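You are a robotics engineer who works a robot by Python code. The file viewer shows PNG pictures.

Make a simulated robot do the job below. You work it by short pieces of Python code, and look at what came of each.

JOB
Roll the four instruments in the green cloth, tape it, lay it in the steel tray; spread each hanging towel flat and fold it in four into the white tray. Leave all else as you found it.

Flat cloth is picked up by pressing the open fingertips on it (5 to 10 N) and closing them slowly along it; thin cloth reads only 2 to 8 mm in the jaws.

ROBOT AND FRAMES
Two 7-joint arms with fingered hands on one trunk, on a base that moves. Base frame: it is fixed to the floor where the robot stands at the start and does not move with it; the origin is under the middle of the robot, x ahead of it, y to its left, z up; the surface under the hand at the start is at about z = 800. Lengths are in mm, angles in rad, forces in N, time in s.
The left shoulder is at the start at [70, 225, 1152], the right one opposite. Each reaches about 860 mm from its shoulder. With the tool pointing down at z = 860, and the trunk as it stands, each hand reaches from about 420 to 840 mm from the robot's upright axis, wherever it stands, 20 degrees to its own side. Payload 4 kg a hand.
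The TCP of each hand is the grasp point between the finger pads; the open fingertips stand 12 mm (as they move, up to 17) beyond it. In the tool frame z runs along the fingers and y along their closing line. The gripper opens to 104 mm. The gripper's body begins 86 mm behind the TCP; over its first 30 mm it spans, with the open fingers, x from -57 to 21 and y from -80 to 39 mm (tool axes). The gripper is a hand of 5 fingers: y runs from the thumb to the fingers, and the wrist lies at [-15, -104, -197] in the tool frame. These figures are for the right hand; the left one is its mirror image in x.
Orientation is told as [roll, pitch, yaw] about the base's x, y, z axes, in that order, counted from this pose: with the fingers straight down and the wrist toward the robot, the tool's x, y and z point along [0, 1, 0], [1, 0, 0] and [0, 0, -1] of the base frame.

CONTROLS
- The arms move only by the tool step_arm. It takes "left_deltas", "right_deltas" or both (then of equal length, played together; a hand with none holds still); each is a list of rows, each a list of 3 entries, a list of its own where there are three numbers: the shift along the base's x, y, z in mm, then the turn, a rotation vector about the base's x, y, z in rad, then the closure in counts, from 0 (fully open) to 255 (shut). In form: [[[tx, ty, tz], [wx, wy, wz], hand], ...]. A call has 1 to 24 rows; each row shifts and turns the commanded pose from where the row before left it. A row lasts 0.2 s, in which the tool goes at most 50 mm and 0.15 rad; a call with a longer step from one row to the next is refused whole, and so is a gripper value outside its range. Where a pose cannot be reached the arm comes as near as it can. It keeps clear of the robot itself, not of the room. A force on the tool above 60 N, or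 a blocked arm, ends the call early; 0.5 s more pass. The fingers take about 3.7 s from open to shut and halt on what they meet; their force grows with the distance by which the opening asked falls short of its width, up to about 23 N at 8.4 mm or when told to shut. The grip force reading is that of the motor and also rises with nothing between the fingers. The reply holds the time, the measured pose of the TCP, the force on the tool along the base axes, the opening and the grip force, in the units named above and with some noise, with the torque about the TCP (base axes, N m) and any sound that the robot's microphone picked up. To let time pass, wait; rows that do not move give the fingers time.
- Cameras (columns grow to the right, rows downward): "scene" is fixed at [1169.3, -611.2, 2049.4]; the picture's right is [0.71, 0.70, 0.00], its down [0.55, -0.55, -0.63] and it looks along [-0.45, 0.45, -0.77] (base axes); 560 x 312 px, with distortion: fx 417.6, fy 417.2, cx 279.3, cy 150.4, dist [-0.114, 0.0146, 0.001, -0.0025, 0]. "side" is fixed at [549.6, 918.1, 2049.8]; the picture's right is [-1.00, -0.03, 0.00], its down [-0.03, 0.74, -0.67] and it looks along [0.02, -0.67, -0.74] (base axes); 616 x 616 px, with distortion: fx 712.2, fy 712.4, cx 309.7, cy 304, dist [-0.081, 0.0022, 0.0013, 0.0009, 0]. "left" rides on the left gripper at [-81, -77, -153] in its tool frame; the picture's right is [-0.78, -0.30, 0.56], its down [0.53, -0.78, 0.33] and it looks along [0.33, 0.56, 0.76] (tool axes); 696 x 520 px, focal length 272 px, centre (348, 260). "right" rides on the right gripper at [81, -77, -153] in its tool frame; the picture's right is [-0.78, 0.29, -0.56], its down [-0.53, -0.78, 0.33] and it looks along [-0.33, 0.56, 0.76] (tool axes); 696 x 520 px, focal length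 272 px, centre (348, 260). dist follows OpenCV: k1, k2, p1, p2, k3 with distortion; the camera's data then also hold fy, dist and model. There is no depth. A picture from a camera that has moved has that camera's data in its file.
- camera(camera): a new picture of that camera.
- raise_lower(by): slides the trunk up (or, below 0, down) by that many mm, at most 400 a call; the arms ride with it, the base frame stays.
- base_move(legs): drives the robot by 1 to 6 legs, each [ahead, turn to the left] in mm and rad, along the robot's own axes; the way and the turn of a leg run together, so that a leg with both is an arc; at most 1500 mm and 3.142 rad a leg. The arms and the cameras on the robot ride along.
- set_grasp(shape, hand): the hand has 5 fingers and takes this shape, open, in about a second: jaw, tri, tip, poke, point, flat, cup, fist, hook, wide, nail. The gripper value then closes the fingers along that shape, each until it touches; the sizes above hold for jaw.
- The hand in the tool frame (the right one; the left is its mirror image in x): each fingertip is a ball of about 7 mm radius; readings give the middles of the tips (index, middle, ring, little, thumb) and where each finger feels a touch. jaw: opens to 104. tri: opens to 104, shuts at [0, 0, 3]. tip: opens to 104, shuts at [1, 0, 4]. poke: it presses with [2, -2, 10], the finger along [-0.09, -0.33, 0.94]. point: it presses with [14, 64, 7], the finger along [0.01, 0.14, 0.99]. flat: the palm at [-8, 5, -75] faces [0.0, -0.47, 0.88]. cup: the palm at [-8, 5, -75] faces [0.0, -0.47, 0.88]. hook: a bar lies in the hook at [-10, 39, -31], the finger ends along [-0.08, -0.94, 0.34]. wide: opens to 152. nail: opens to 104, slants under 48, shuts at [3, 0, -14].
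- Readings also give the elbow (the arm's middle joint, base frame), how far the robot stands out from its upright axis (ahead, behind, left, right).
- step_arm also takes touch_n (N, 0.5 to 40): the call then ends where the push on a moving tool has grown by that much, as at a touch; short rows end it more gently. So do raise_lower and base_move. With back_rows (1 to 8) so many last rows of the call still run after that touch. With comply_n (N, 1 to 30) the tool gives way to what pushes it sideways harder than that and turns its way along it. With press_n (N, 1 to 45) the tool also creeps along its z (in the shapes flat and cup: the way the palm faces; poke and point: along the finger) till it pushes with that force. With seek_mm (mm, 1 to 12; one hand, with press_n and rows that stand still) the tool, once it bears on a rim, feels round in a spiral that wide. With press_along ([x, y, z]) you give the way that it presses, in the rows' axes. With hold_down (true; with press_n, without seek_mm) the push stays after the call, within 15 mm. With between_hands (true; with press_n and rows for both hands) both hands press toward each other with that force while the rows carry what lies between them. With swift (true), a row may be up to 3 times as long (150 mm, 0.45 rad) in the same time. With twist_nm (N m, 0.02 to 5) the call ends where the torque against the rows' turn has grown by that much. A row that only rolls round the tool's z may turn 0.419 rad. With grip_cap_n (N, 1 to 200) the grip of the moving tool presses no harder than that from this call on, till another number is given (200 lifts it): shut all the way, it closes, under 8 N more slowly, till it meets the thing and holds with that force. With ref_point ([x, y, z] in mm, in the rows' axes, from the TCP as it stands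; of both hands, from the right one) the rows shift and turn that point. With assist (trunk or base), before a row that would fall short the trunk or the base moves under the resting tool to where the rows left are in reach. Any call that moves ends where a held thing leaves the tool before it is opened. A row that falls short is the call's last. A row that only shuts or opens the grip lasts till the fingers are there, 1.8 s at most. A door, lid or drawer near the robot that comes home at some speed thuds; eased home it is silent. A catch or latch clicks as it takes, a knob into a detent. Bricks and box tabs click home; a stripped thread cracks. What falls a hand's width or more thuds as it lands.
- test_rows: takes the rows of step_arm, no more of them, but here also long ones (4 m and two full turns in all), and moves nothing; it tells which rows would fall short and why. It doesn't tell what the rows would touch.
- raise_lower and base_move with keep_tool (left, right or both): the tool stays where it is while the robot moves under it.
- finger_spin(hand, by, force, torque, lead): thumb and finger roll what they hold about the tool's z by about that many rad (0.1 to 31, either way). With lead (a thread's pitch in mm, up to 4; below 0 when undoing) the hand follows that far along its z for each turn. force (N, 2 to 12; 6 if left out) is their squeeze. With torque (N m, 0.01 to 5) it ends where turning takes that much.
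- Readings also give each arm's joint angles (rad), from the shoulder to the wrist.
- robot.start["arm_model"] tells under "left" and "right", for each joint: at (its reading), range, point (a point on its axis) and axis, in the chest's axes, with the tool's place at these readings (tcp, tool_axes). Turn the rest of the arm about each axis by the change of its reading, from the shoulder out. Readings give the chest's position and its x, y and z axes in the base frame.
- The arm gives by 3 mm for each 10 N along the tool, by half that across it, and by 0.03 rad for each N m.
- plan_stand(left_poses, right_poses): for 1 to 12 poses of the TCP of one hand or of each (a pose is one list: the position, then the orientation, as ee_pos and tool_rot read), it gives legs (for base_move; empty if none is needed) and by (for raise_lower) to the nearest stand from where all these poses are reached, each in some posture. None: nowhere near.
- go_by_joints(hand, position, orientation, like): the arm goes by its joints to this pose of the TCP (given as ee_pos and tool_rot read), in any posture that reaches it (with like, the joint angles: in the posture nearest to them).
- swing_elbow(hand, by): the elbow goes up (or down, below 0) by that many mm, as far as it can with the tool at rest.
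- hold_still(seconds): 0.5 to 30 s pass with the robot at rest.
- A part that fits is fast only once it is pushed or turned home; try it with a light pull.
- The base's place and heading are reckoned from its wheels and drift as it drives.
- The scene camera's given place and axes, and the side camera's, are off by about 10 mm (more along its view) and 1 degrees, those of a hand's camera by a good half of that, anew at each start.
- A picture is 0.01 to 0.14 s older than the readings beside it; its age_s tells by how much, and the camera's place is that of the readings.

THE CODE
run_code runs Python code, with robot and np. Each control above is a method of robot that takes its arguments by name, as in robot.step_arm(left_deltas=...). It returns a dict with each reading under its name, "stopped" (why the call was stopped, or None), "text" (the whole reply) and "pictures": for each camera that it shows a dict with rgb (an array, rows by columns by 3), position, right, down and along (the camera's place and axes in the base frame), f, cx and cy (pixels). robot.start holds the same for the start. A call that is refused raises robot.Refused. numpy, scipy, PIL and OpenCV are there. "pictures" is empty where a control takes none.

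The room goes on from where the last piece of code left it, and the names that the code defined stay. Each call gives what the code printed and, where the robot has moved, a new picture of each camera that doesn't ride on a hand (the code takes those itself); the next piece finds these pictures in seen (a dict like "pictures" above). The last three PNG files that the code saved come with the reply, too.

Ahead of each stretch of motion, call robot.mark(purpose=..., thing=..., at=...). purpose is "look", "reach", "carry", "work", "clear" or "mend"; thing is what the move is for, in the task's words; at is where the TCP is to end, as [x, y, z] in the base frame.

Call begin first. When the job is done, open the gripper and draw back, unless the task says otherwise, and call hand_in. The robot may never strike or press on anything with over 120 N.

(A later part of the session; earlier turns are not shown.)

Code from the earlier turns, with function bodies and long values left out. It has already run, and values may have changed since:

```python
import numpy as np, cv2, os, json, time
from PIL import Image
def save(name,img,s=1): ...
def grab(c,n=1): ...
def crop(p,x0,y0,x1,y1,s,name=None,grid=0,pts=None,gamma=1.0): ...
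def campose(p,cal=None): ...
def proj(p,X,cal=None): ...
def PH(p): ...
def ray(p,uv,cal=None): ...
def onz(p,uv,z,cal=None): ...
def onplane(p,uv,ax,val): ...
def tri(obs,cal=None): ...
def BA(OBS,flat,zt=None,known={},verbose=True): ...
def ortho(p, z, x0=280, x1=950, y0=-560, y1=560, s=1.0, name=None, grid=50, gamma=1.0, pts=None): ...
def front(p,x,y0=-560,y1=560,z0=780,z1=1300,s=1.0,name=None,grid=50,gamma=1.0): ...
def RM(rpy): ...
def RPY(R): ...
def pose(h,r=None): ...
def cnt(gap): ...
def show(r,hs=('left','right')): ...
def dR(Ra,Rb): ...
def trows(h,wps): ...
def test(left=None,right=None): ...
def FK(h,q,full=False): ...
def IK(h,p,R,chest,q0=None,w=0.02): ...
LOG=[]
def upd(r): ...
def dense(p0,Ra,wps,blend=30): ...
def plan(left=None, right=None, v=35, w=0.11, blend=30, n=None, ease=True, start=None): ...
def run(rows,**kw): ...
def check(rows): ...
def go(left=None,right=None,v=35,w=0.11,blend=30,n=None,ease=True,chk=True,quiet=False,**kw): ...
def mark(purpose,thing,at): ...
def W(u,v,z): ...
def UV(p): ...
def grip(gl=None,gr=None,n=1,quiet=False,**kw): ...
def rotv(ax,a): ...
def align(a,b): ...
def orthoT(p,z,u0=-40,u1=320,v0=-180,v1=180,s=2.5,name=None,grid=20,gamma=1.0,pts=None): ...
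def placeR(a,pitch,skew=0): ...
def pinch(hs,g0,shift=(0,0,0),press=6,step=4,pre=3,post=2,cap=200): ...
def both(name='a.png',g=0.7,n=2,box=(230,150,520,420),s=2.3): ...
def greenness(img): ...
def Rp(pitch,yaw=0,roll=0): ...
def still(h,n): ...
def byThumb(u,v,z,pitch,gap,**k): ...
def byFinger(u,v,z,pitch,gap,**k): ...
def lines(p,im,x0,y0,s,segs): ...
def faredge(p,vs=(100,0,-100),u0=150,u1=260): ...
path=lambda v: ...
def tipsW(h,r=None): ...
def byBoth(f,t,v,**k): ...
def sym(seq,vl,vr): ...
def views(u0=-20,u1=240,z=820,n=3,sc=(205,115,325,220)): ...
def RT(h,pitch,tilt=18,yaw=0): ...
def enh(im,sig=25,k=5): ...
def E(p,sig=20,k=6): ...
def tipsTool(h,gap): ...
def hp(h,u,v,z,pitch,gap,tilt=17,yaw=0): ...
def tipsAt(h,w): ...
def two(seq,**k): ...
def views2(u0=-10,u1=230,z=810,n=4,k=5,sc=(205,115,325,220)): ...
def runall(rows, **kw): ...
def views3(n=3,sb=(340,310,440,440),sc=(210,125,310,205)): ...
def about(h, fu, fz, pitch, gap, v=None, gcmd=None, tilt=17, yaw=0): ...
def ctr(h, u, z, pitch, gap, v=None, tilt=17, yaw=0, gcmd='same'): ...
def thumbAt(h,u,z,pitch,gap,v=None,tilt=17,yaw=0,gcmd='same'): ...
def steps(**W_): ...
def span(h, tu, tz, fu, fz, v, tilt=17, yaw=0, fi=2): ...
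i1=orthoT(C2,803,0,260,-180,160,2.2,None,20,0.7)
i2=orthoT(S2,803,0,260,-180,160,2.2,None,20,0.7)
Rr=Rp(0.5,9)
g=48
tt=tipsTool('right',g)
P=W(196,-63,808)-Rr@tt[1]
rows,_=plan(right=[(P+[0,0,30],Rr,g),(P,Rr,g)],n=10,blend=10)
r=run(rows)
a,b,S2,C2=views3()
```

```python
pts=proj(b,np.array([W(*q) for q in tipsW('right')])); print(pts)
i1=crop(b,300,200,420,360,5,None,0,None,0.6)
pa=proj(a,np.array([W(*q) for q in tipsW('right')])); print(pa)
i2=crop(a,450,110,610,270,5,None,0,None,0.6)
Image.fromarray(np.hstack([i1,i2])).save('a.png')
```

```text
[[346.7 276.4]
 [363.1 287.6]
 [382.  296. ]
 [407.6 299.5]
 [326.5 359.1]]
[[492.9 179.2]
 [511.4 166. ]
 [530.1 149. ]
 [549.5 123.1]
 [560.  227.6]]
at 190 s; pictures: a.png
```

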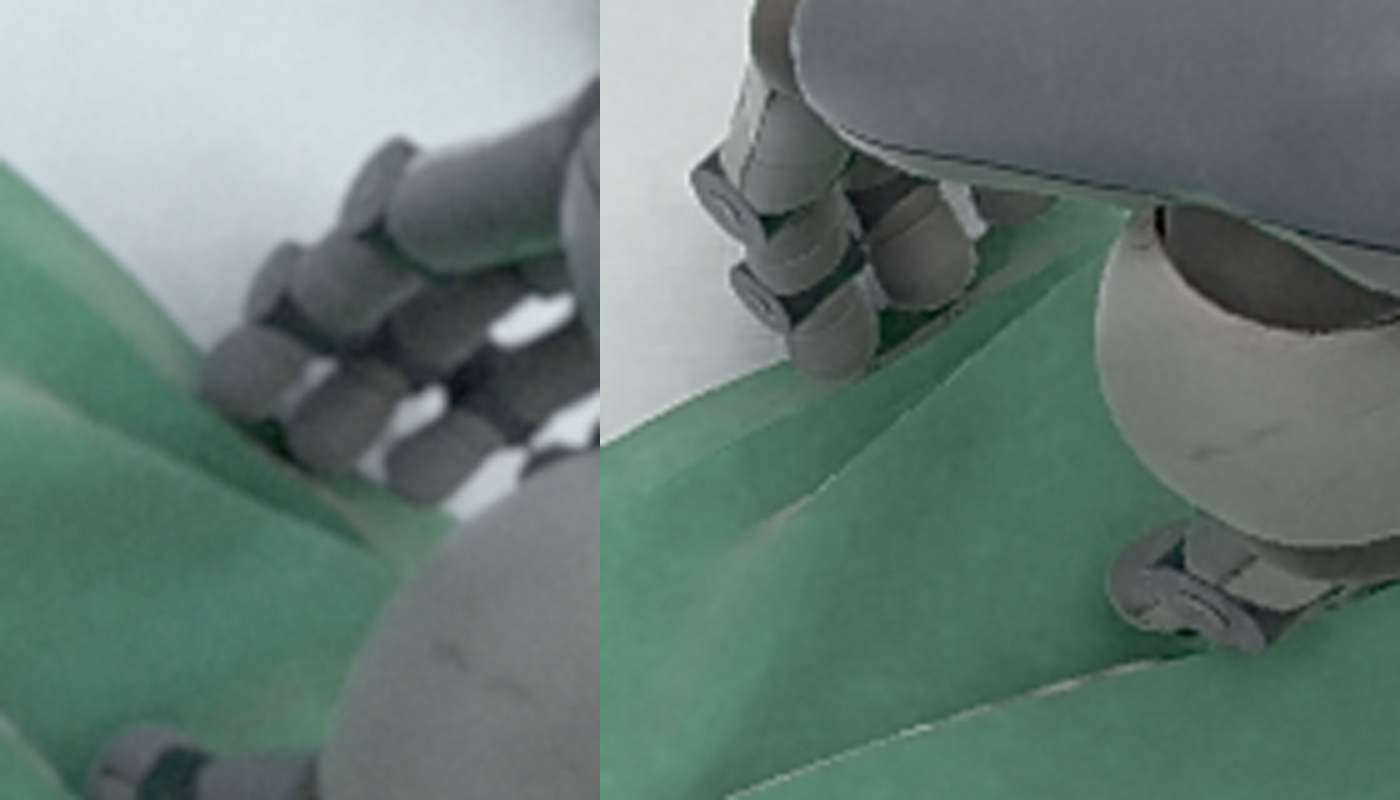

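```python
mark('work','green cloth',W(143,-61,812))
r=run({'right':still('right',5)},press_n=9); show(r,['right']); print(tipsW('right')[[0,1,4]])
yv=Rp(0,9)[:,1]
r=pinch(['right'],46,shift=-20*yv,press=7,step=4,pre=0,post=2,cap=14); print(tipsW('right')[[0,1,2,4]])
a,b,S2,C2=views3()
```

```text
t 191.5 stopped: None
  right [520.7 -57.7 812. ] rpy [ 0.1  0.1 12.2] F [-0.4  0.7  9.1] gap 49.4 gf 0.0
   left_mean force [-0.8, 0.44, 0.45]
   right_mean force [-0.52, 0.41, 6.11]
   right joints allow a turn about the tool's z of [2.269, -0.873]
[[194.5 -47.  809. ]
 [197.3 -63.1 809. ]
 [133.5 -62.2 809.3]]
t 194.5 stopped: None
  right [502.4 -60.4 810.8] rpy [ 0.2 -0.1 12.1] F [0.3 0.5 6.5] gap 8.4 gf 13.6
   left_mean force [-1.32, 0.42, 0.47]
   right_mean force [0.38, 0.24, 7.09]
   right_touch [[6.0, 6.4, 5.4], None, None, None, None]
   right joints allow a turn about the tool's z of [2.094, -0.873]
[[153.9 -51.5 808.2]
 [156.  -68.3 809. ]
 [157.1 -84.9 809.7]
 [146.5 -58.3 812.6]]
at 195 s; pictures: scene, side, a.png, b.png
```

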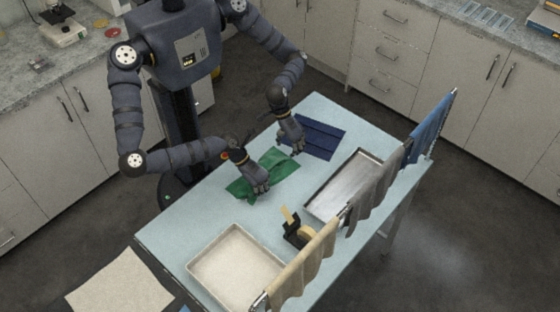

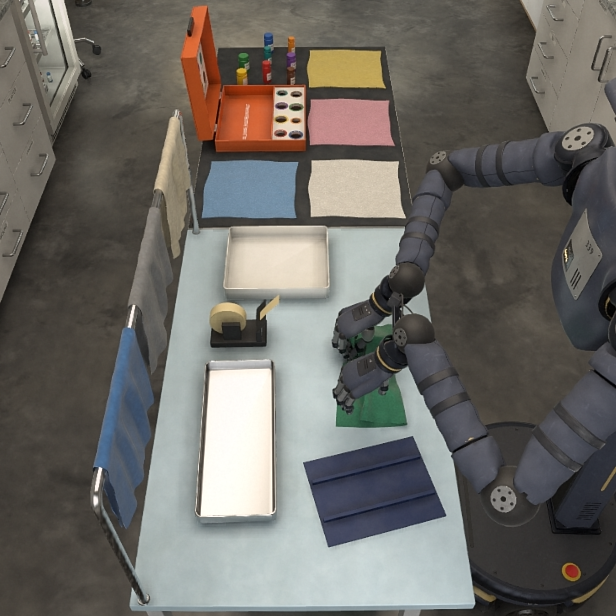

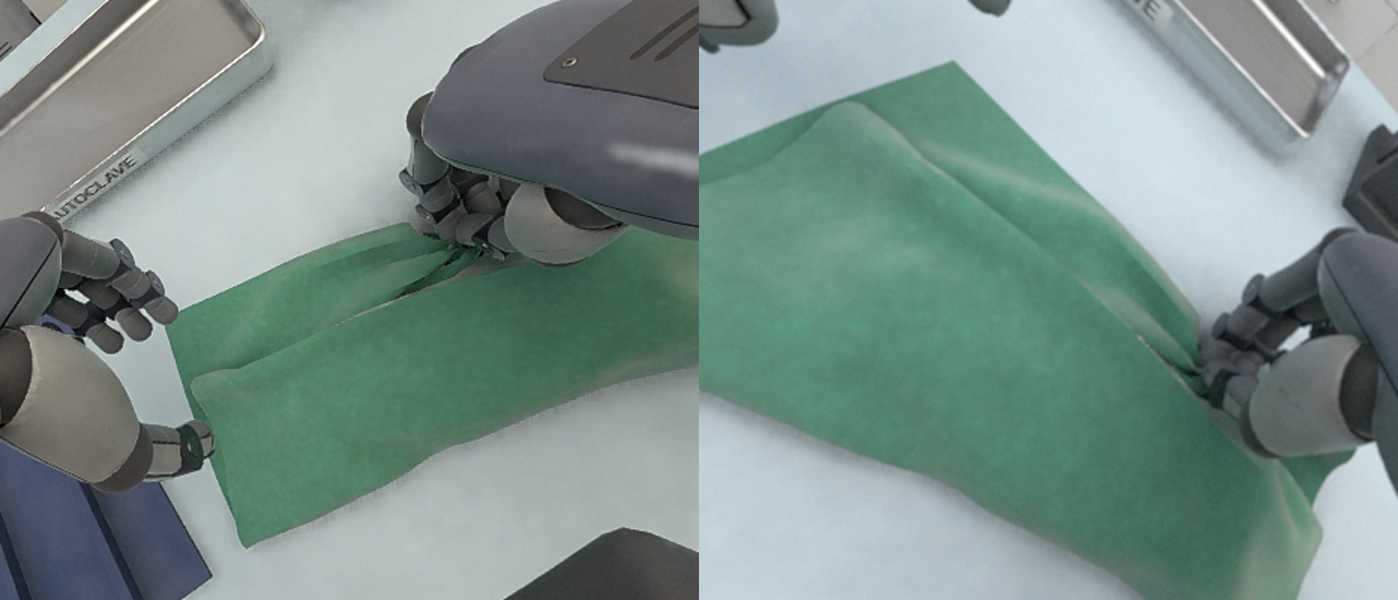

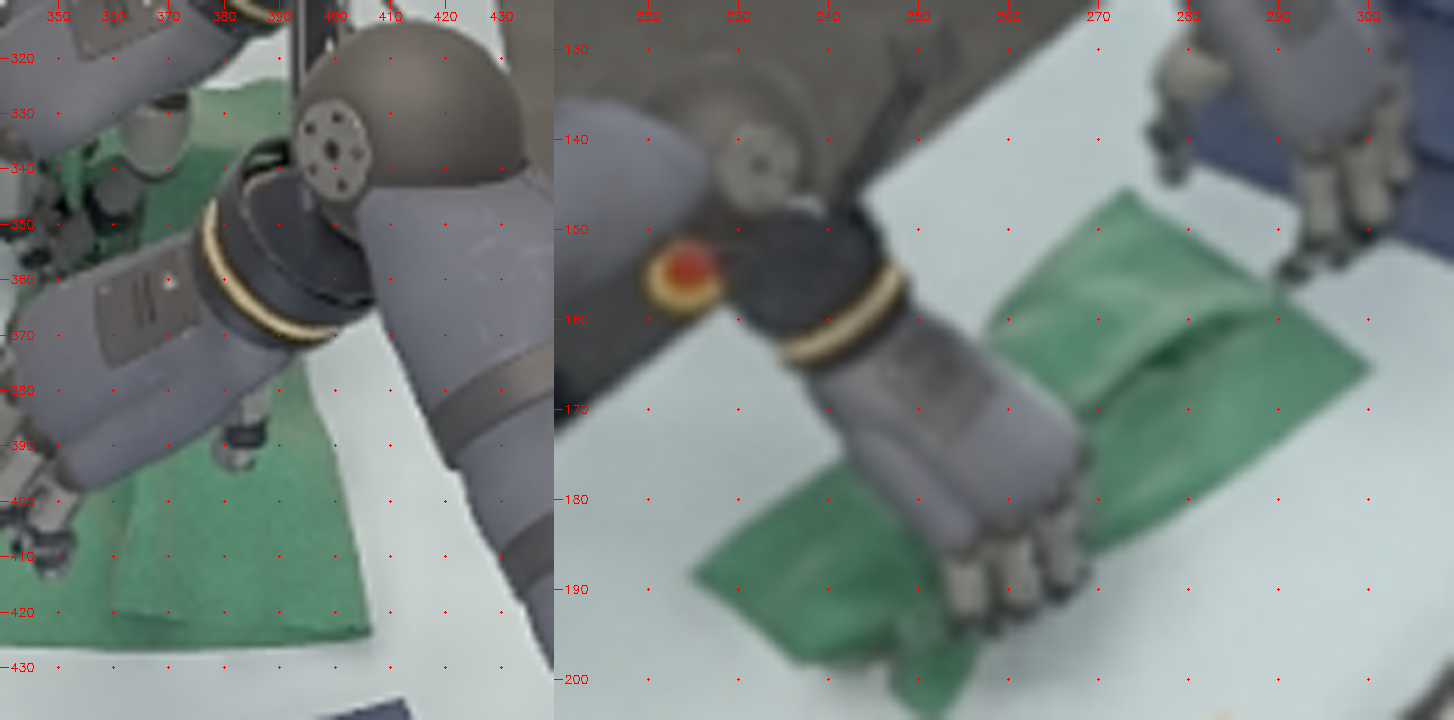

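```python
P=W(140,-59,842); mark('work','green cloth',P)
rows,_=plan(right=[(P,Rp(0,9))],n=6)
r=runall(rows); show(r,['right']); print(tipsW('right')[[0,1,2,4]])
a,b,S2,C2=views3()
```

```text
t 196.3 stopped: None
  right [494.3 -61.7 837.9] rpy [-0.2  0.8 12.2] F [-0.9 -1.1 -1.8] gap 3.8 gf 14.1
   right joints allow a turn about the tool's z of [1.92, -3.84]
[[146.1 -52.6 834.6]
 [146.4 -69.7 834.1]
 [146.9 -85.8 836.8]
 [139.8 -58.7 839.5]]
at 197 s; pictures: scene, side, a.png, b.png
```

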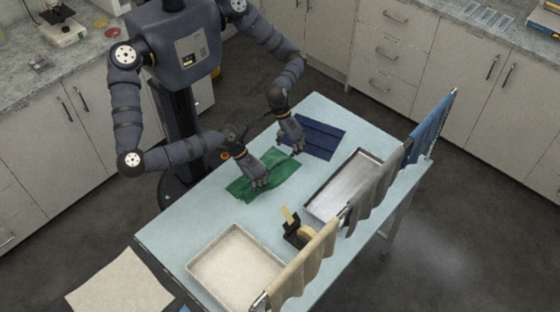

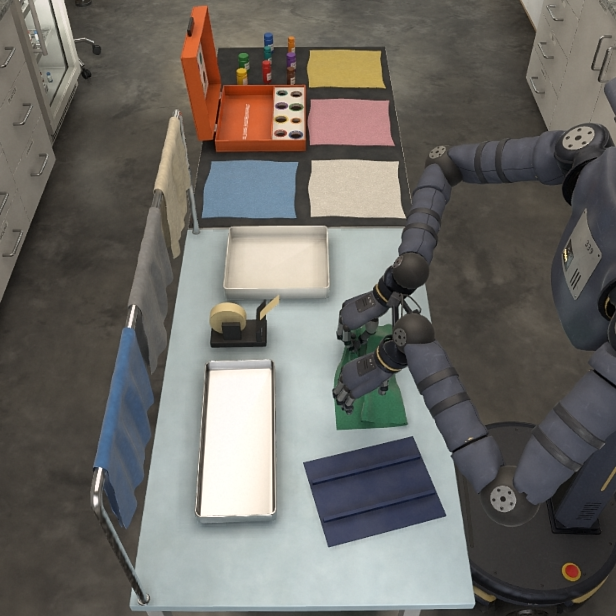

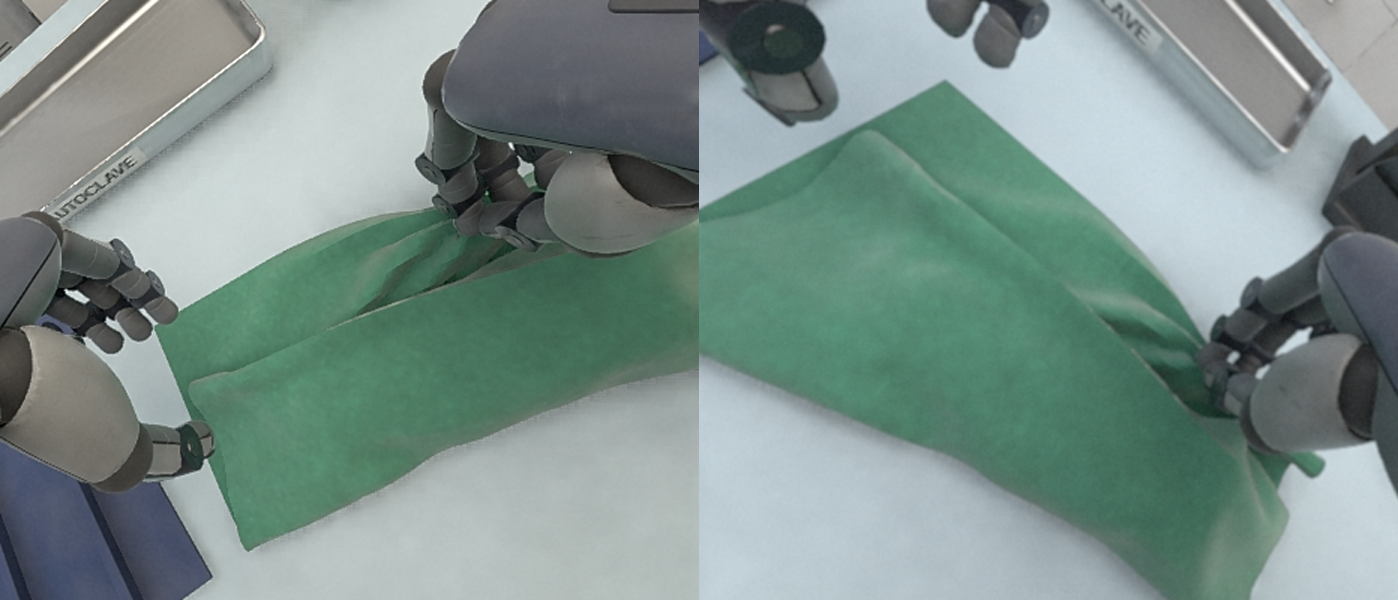

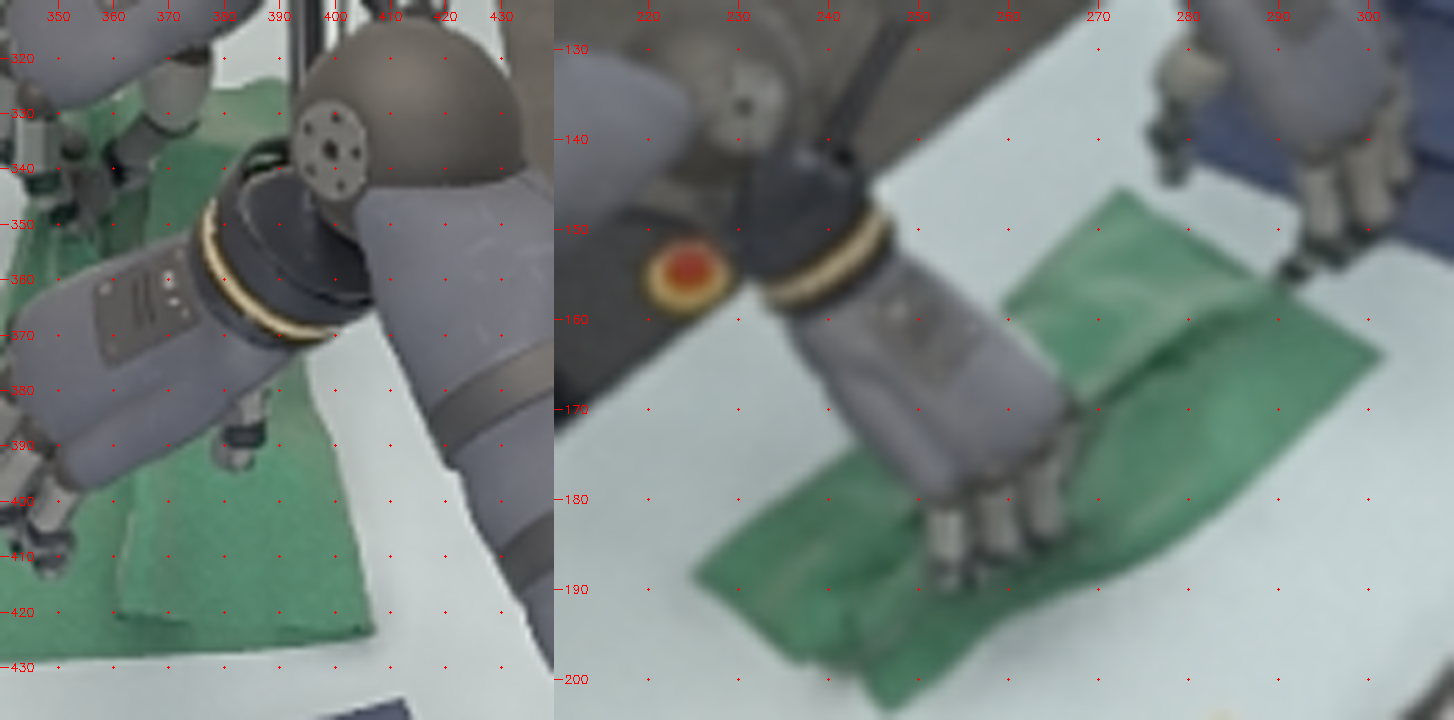

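```python
Rl=RT('left',-5,17,0)
wr=[(W(130,-50,872),Rp(0,30),78),(W(105,-25,880),Rp(0,110),78),(W(92,-8,872),Rp(0,186),78)]
wl=[(W(110,125,890),RT('left',5,5,0),50),(W(75,150,895),RT('left',0,10,0),50),(W(50,160,895),Rl,50)]
rows,poses=plan(left=wl,right=wr,w=0.148,blend=20)
print(len(rows['right'])); print(check(rows))
```

```text
23
every row is in reach
left fingertips at the last pose, as now bent (base frame): [[427.0, 148.0, 895.0], [426.0, 164.0, 891.0], [426.0, 182.0, 890.0], [426.0, 199.0, 897.0], [362.0, 150.0, 889.0]]
right fingertips at the last pose, as now bent (base frame): [[438.0, -20.0, 868.0], [437.0, -3.0, 869.0], [437.0, 13.0, 871.0], [433.0, 29.0, 885.0], [445.0, -13.0, 873.0]]
at 197 s; pictures: scene, side
```

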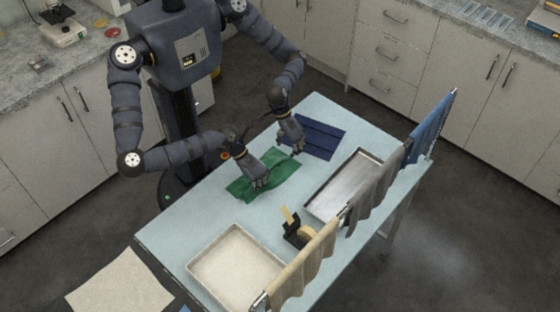

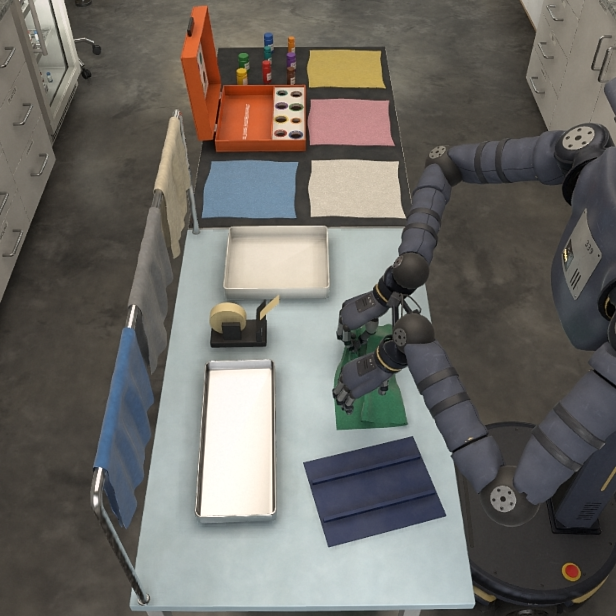

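```python
i1=crop(b,270,230,430,390,4.4,None,0,None,0.6)
i2=crop(a,460,120,620,280,4.4,None,0,None,0.6)
Image.fromarray(np.hstack([i1,i2])).save('a.png')
i1=orthoT(a,803,0,260,-180,160,2.2,None,20,0.7); i2=orthoT(C2,803,0,260,-180,160,2.2,None,20,0.7)
Image.fromarray(np.hstack([i1,i2])).save('b.png')
```

```text
at 197 s; pictures: a.png, b.png
```

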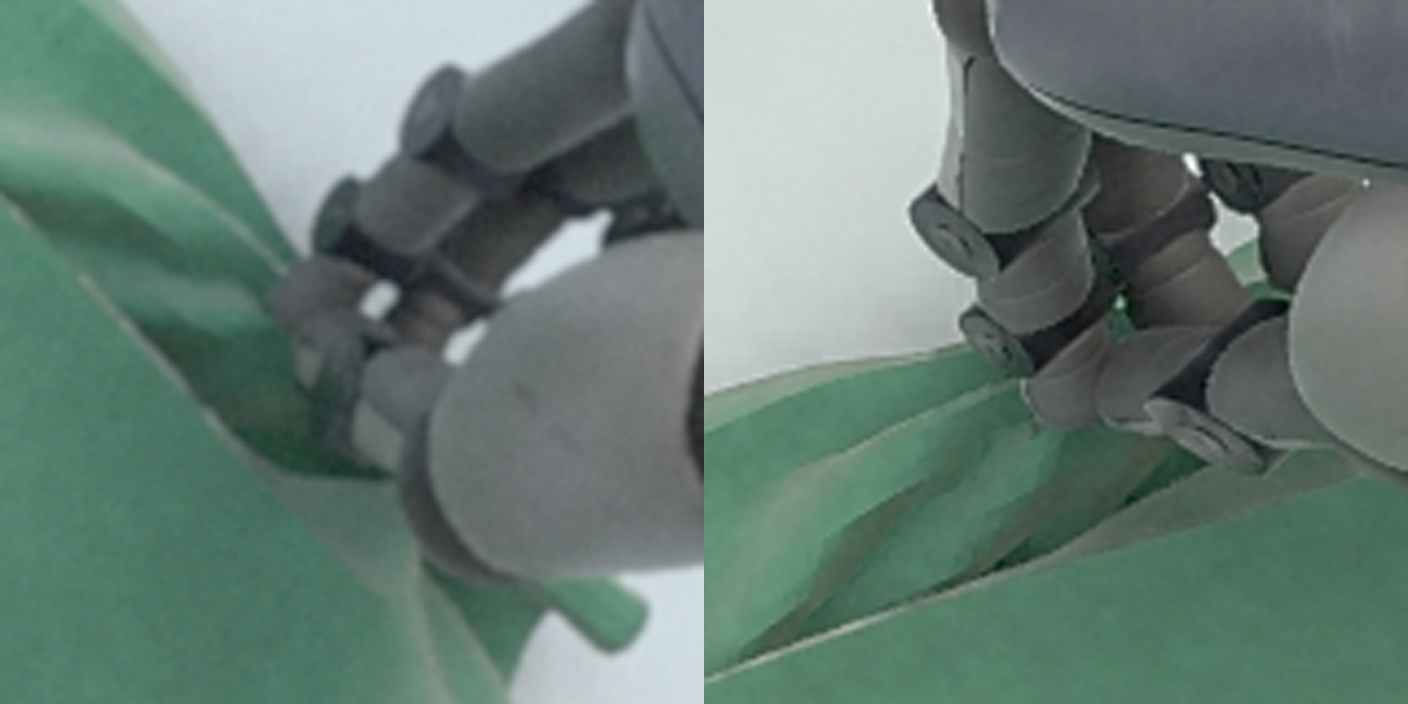

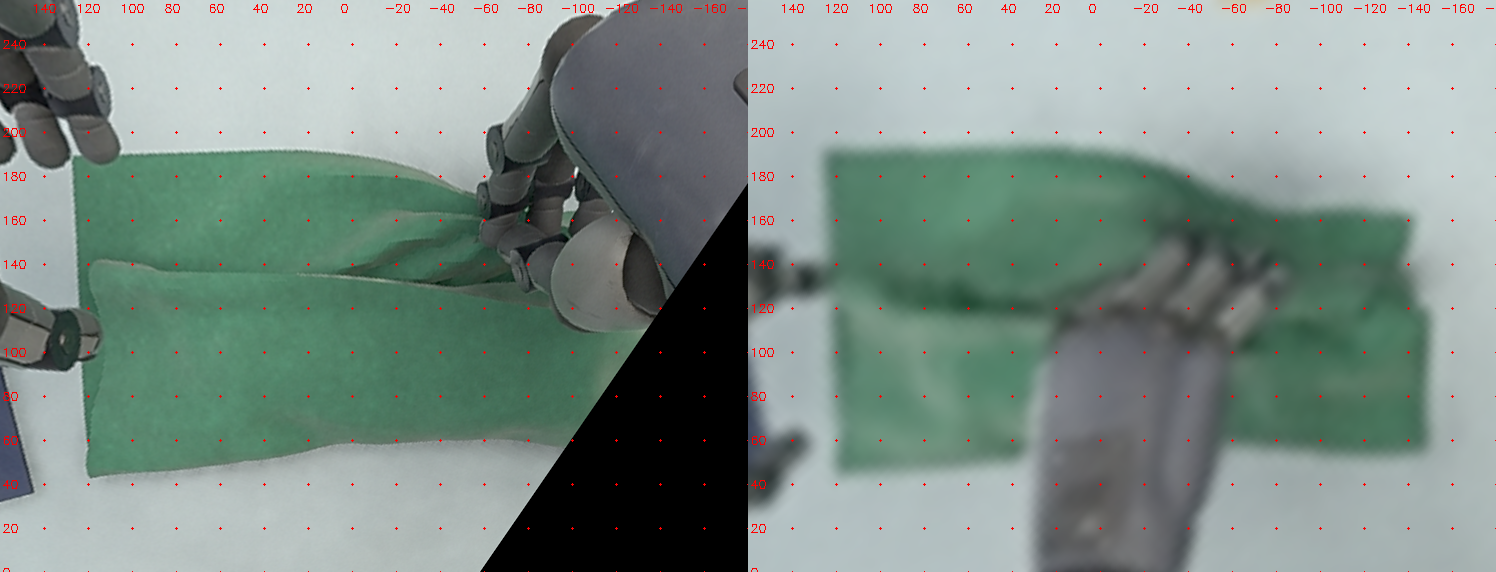

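```python
mark('mend','green cloth',wr[-1][0])
r=runall(rows,grip_cap_n=6); show(r); print(r['right_joint angles'],r['right_elbow']); print(tipsW('right'))
a,b,S2,C2=views3()
Image.fromarray(np.hstack([orthoT(p,803,-20,240,-180,160,1.45,None,20,0.7) for p in (a,b,C2)])).save('c.png')
```

```text
t 201.5 stopped: None
  left [394.7 153.1 895.4] rpy [-16.7  -5.    3.1] F [0.4 1.1 0.2] gap 47.4 gf 0.1
  right [445.6 -13.2 871.9] rpy [  -0.1   -0.5 -171.1] F [ 0.6 -1.3 -1.1] gap 76.0 gf 0.0
   left joints allow a turn about the tool's z of [0.873, -0.873]
   right joints allow a turn about the tool's z of [4.712, -1.047]
[1.309, 0.098, -1.691, 1.138, 1.904, -1.74, -2.239] [388.0, -238.0, 1145.0]
[[ 46.2 -19.8 868.9]
 [ 45.6  -2.6 867.9]
 [ 42.5  13.8 872.6]
 [ 40.9  29.1 886.2]
 [138.7  -4.3 868.5]]
at 202 s; pictures: scene, side, a.png, b.png, c.png
```

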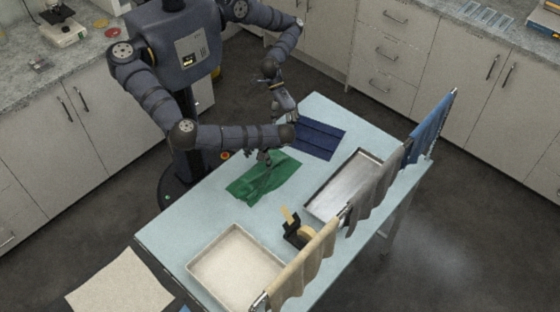

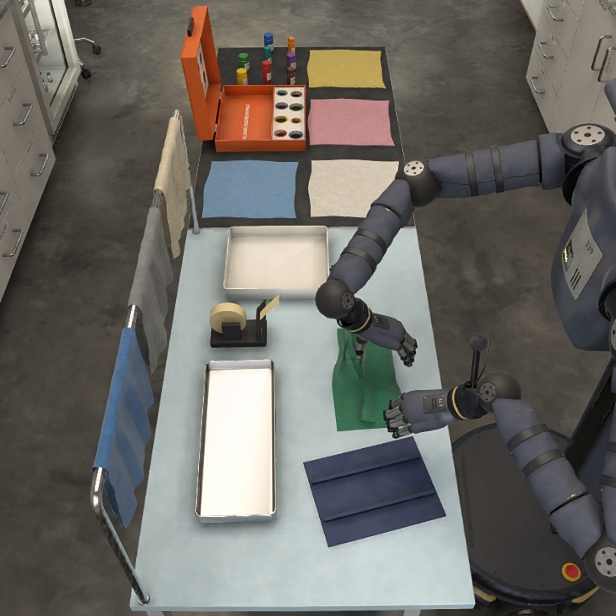

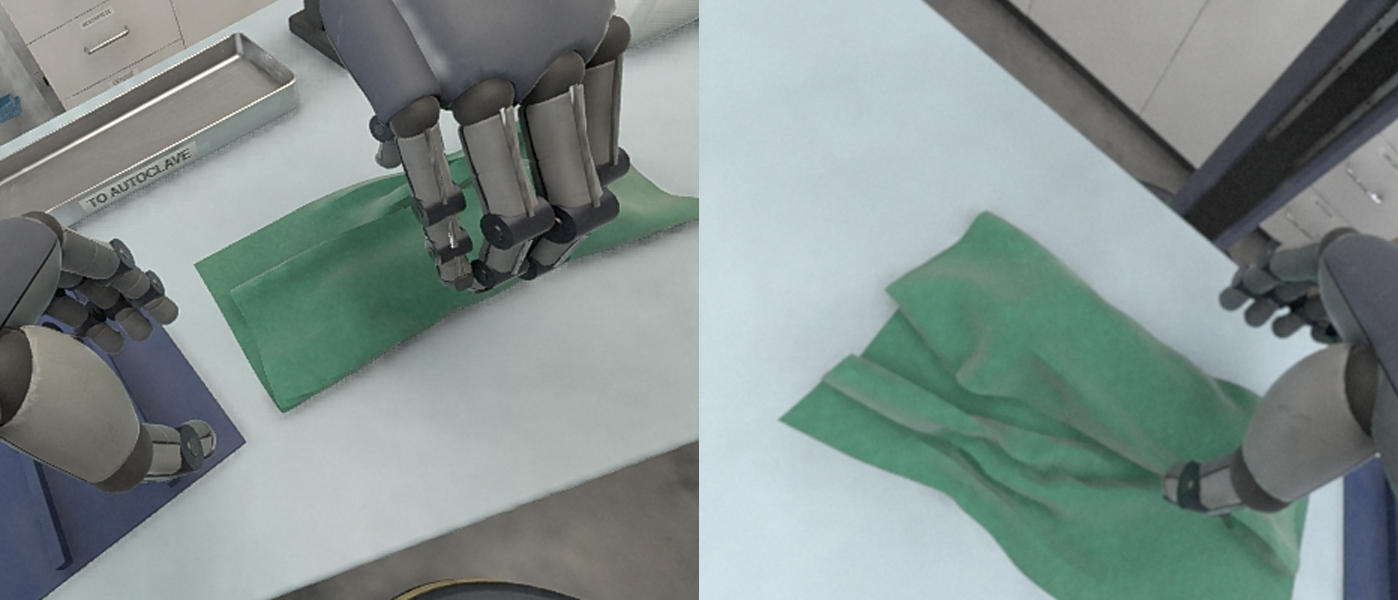

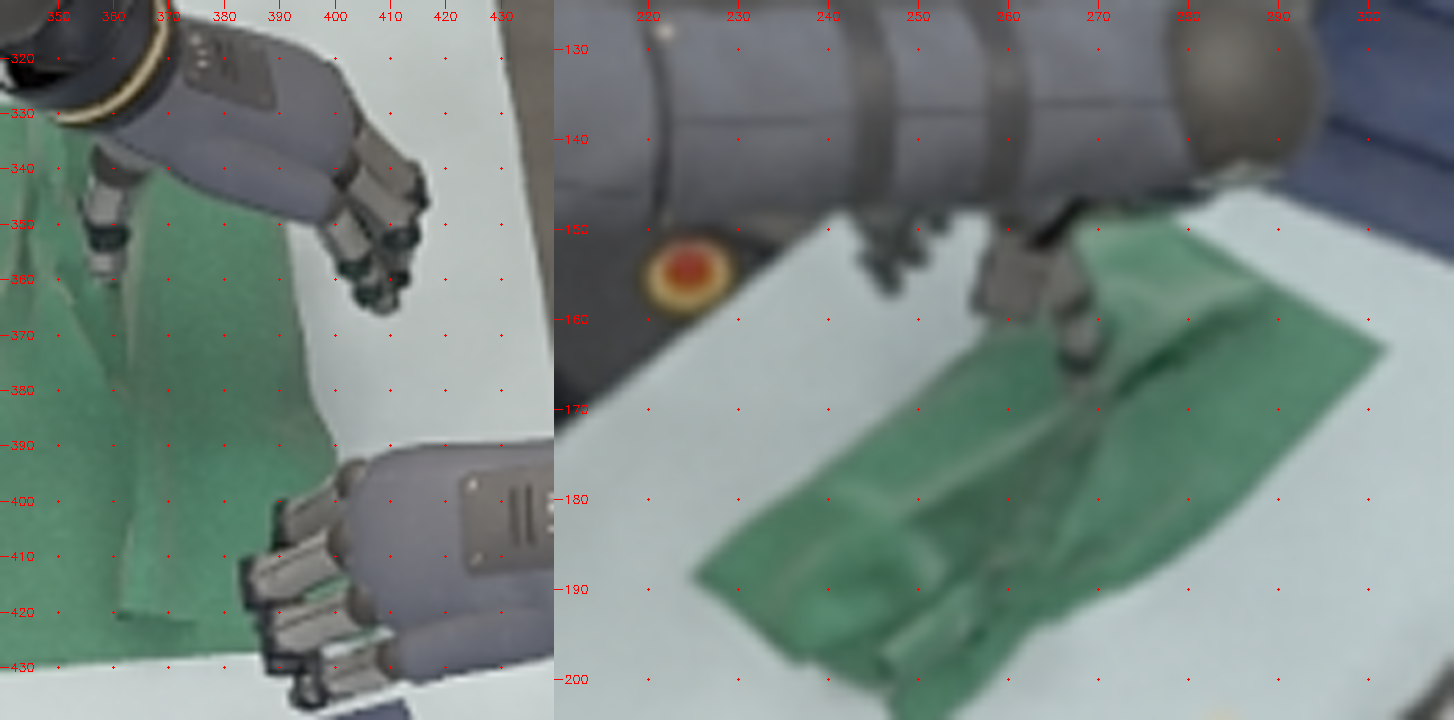

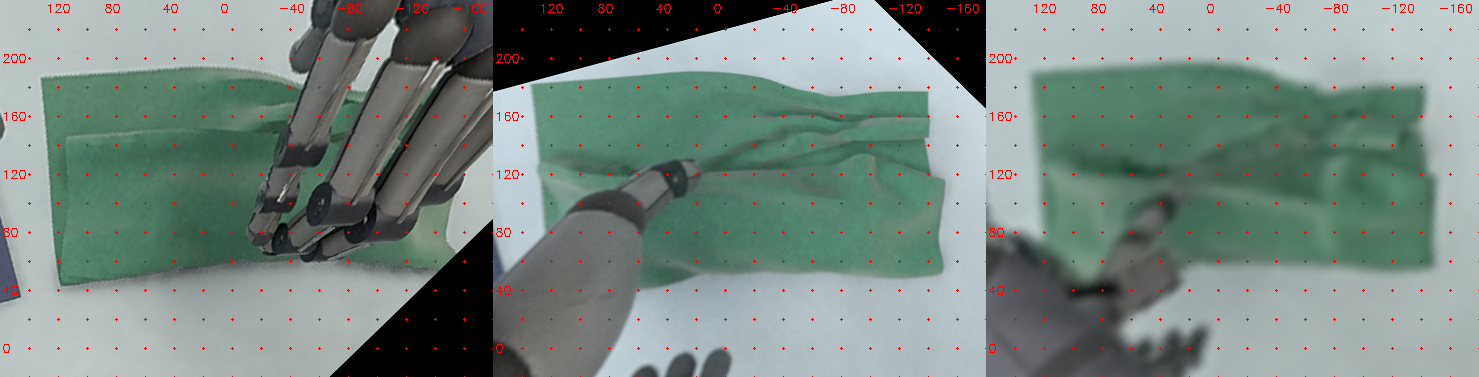

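```python
b=grab('right',8)
crop(b,40,180,440,520,3.4,'a.png',0,None,0.8)
orthoT(b,803,20,220,-160,150,4,'b.png',20,0.8)
```

```text
at 202 s; pictures: a.png, b.png
```

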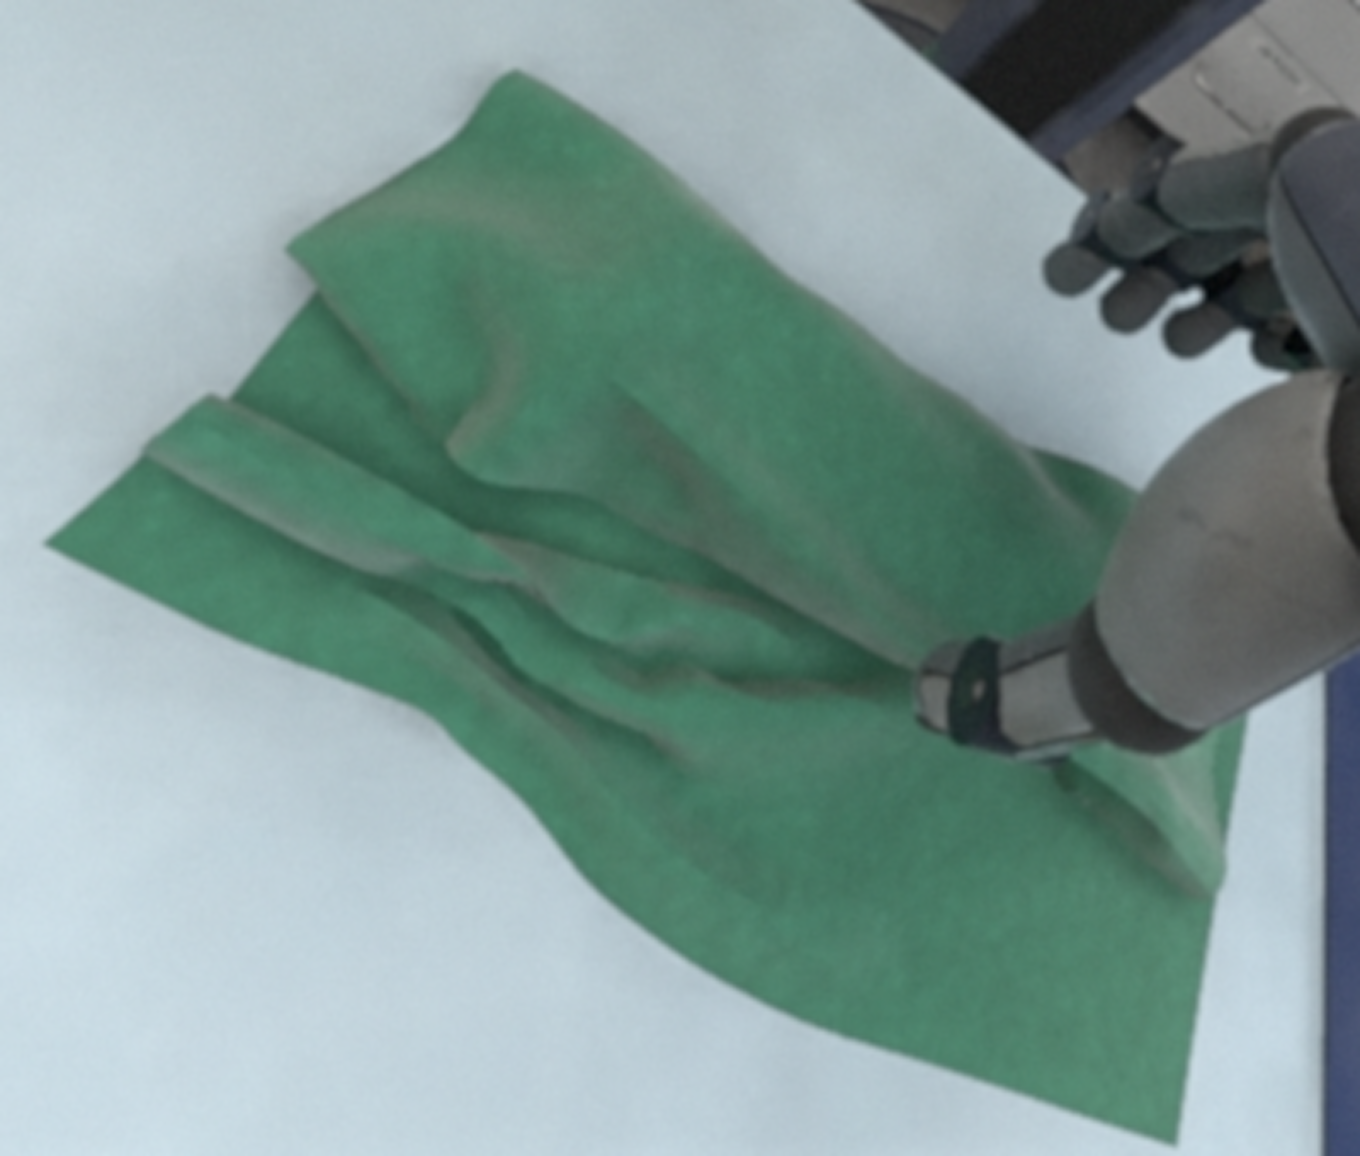

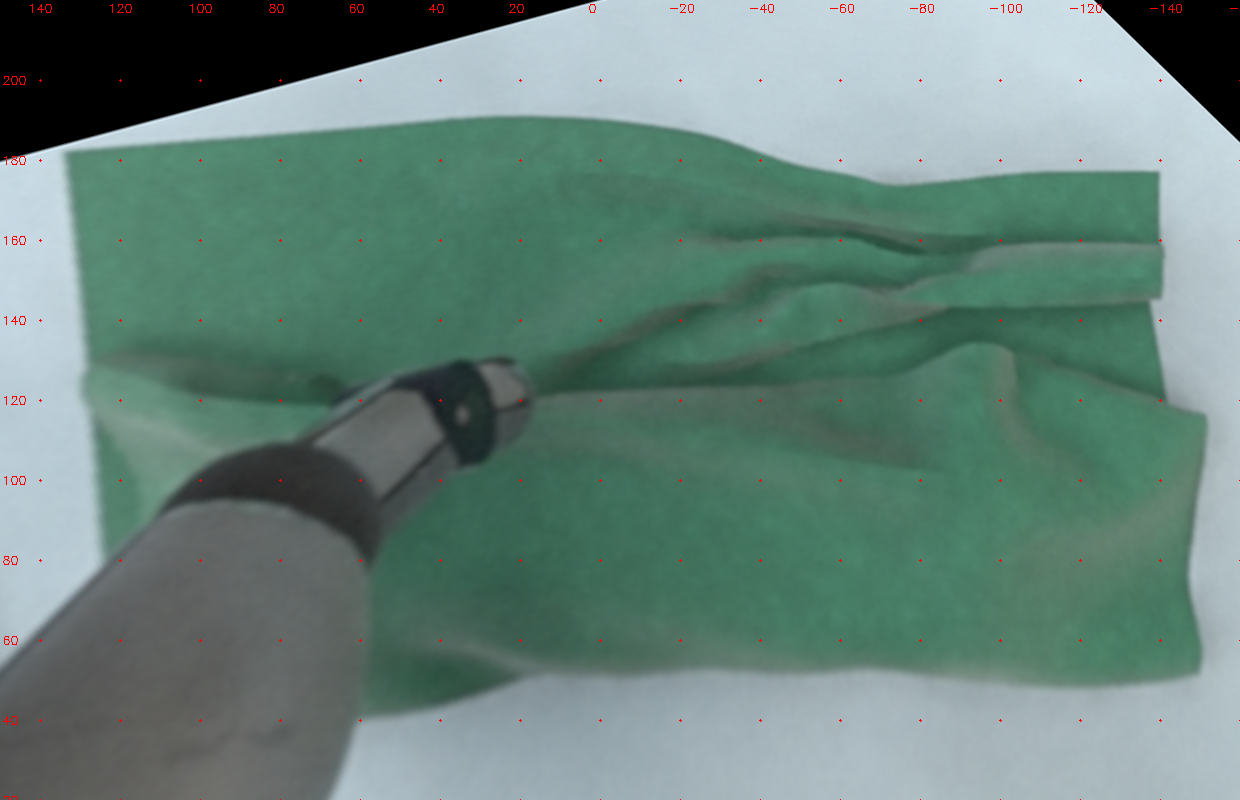

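```python
Rr=Rp(0,184)
mark('mend','green cloth',W(101,-6,812.5))
rows,_=plan(right=[(W(92,-6,812.8),Rr,78)],n=6); r=runall(rows,grip_cap_n=6); show(r,['right']); print(tipsW('right'))
p0=pose('right')[0]
wps=[(W(92+9*(i+1)/8,-6+0.6*(i+1)/8,812.5),Rr,78-4*(i+1)) for i in range(8)]
r=runall(steps(right=wps),grip_cap_n=6); show(r,['right']); print(tipsW('right'))
a,b,S2,C2=views3()
```

```text
t 203.1 stopped: None
  right [445.4  -9.6 812.8] rpy [   0.2   -0.1 -172.9] F [ 1.5 -0.1  0.8] gap 76.0 gf 0.0
   right joints allow a turn about the tool's z of [4.014, -1.047]
[[ 45.9 -14.8 809.5]
 [ 45.9   2.5 808.5]
 [ 43.2  19.  813. ]
 [ 42.1  34.4 826.6]
 [138.8  -2.2 809.7]]
t 205.1 stopped: None
  right [454.6 -10.1 812.6] rpy [  -0.2    0.3 -172.9] F [-0.7 -1.3  0.2] gap 45.0 gf 0.1
   right joints allow a turn about the tool's z of [4.014, -0.873]
[[ 71.9 -14.2 808.4]
 [ 69.7   2.6 809. ]
 [ 68.9  19.6 812.6]
 [ 65.8  34.7 824.5]
 [131.8  -3.9 810.5]]
at 205 s; pictures: scene, side, a.png, b.png
```

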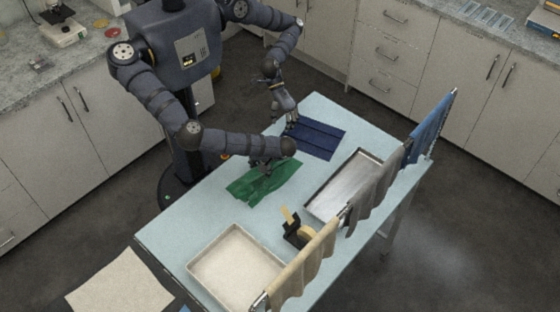

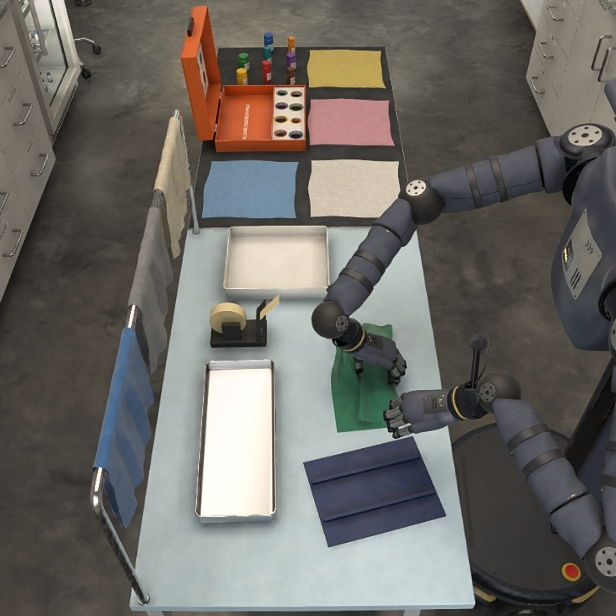

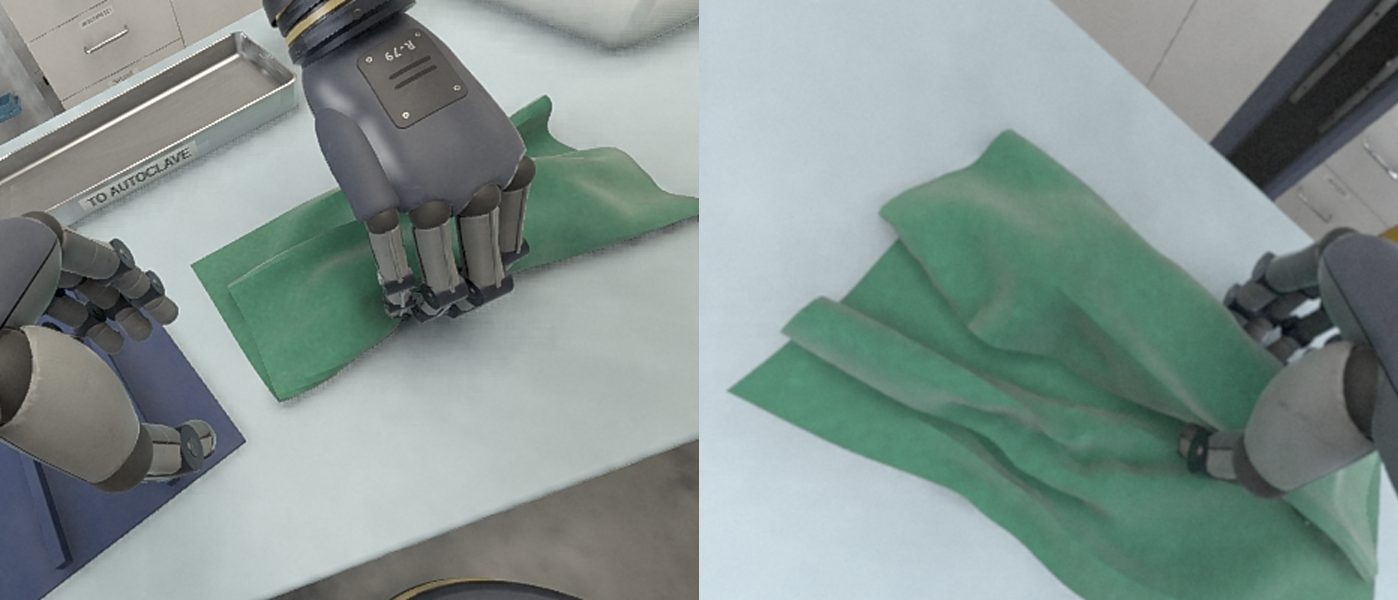

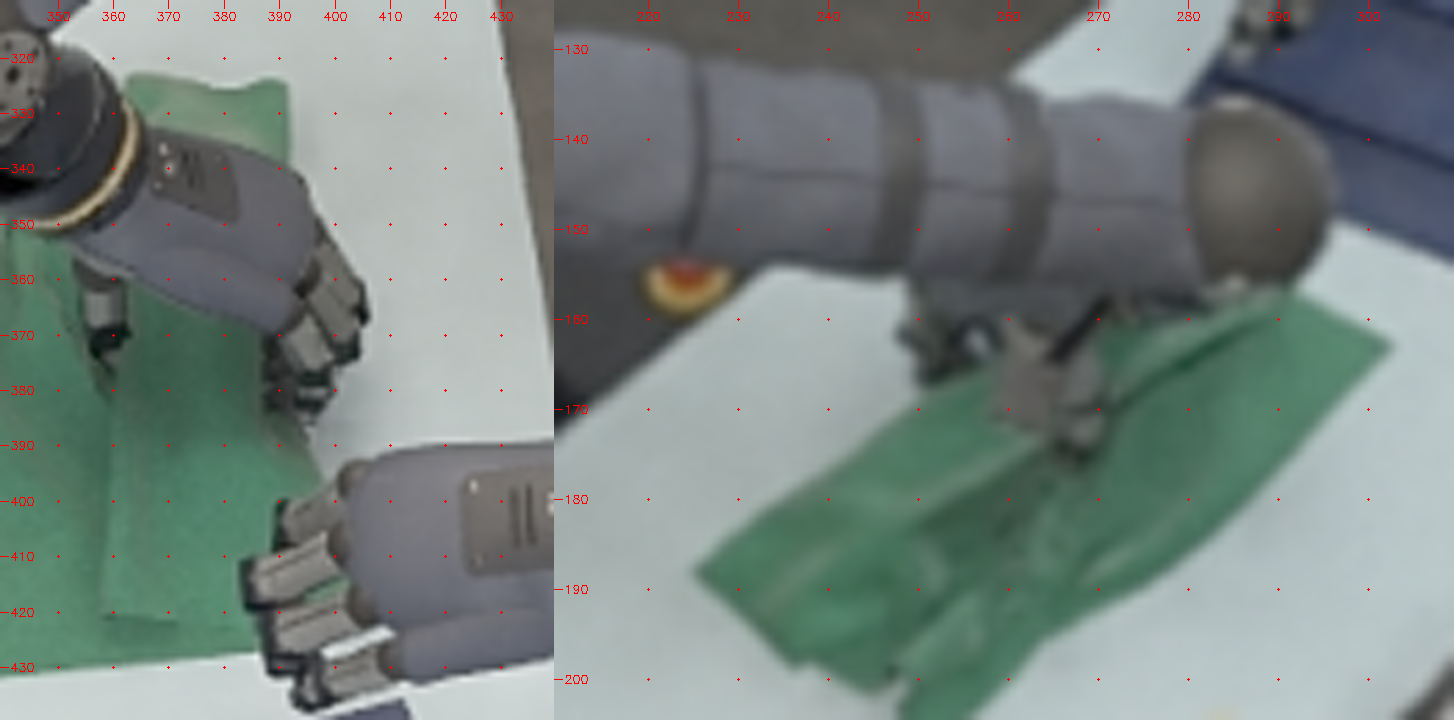

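```python
wps=[(W(101+4*(i+1)/5,-5.4,812.0),Rr,46-4*(i+1)) for i in range(5)]+[(W(105,-5.4,812.0),Rr,24)]*2
r=runall(steps(right=wps),grip_cap_n=6); show(r,['right']); print(tipsW('right'))
a,b,S2,C2=views3()
```

```text
t 206.7 stopped: None
  right [458.1  -9.3 812.5] rpy [   0.2    0.  -172.9] F [ 0.5 -0.6  1.4] gap 38.8 gf 6.1
   left_mean force [0.09, 1.08, -0.23]
   right_mean force [0.25, -0.51, 1.33]
   right_touch [None, None, None, None, [0.1, -21.1, 4.8]]
   right joints allow a turn about the tool's z of [4.014, -0.873]
[[ 76.7 -13.2 808.8]
 [ 78.1   3.6 808.8]
 [ 79.6  21.2 813.3]
 [ 77.9  35.6 824.7]
 [131.   -4.1 808.5]]
at 207 s; pictures: scene, side, a.png, b.png
```

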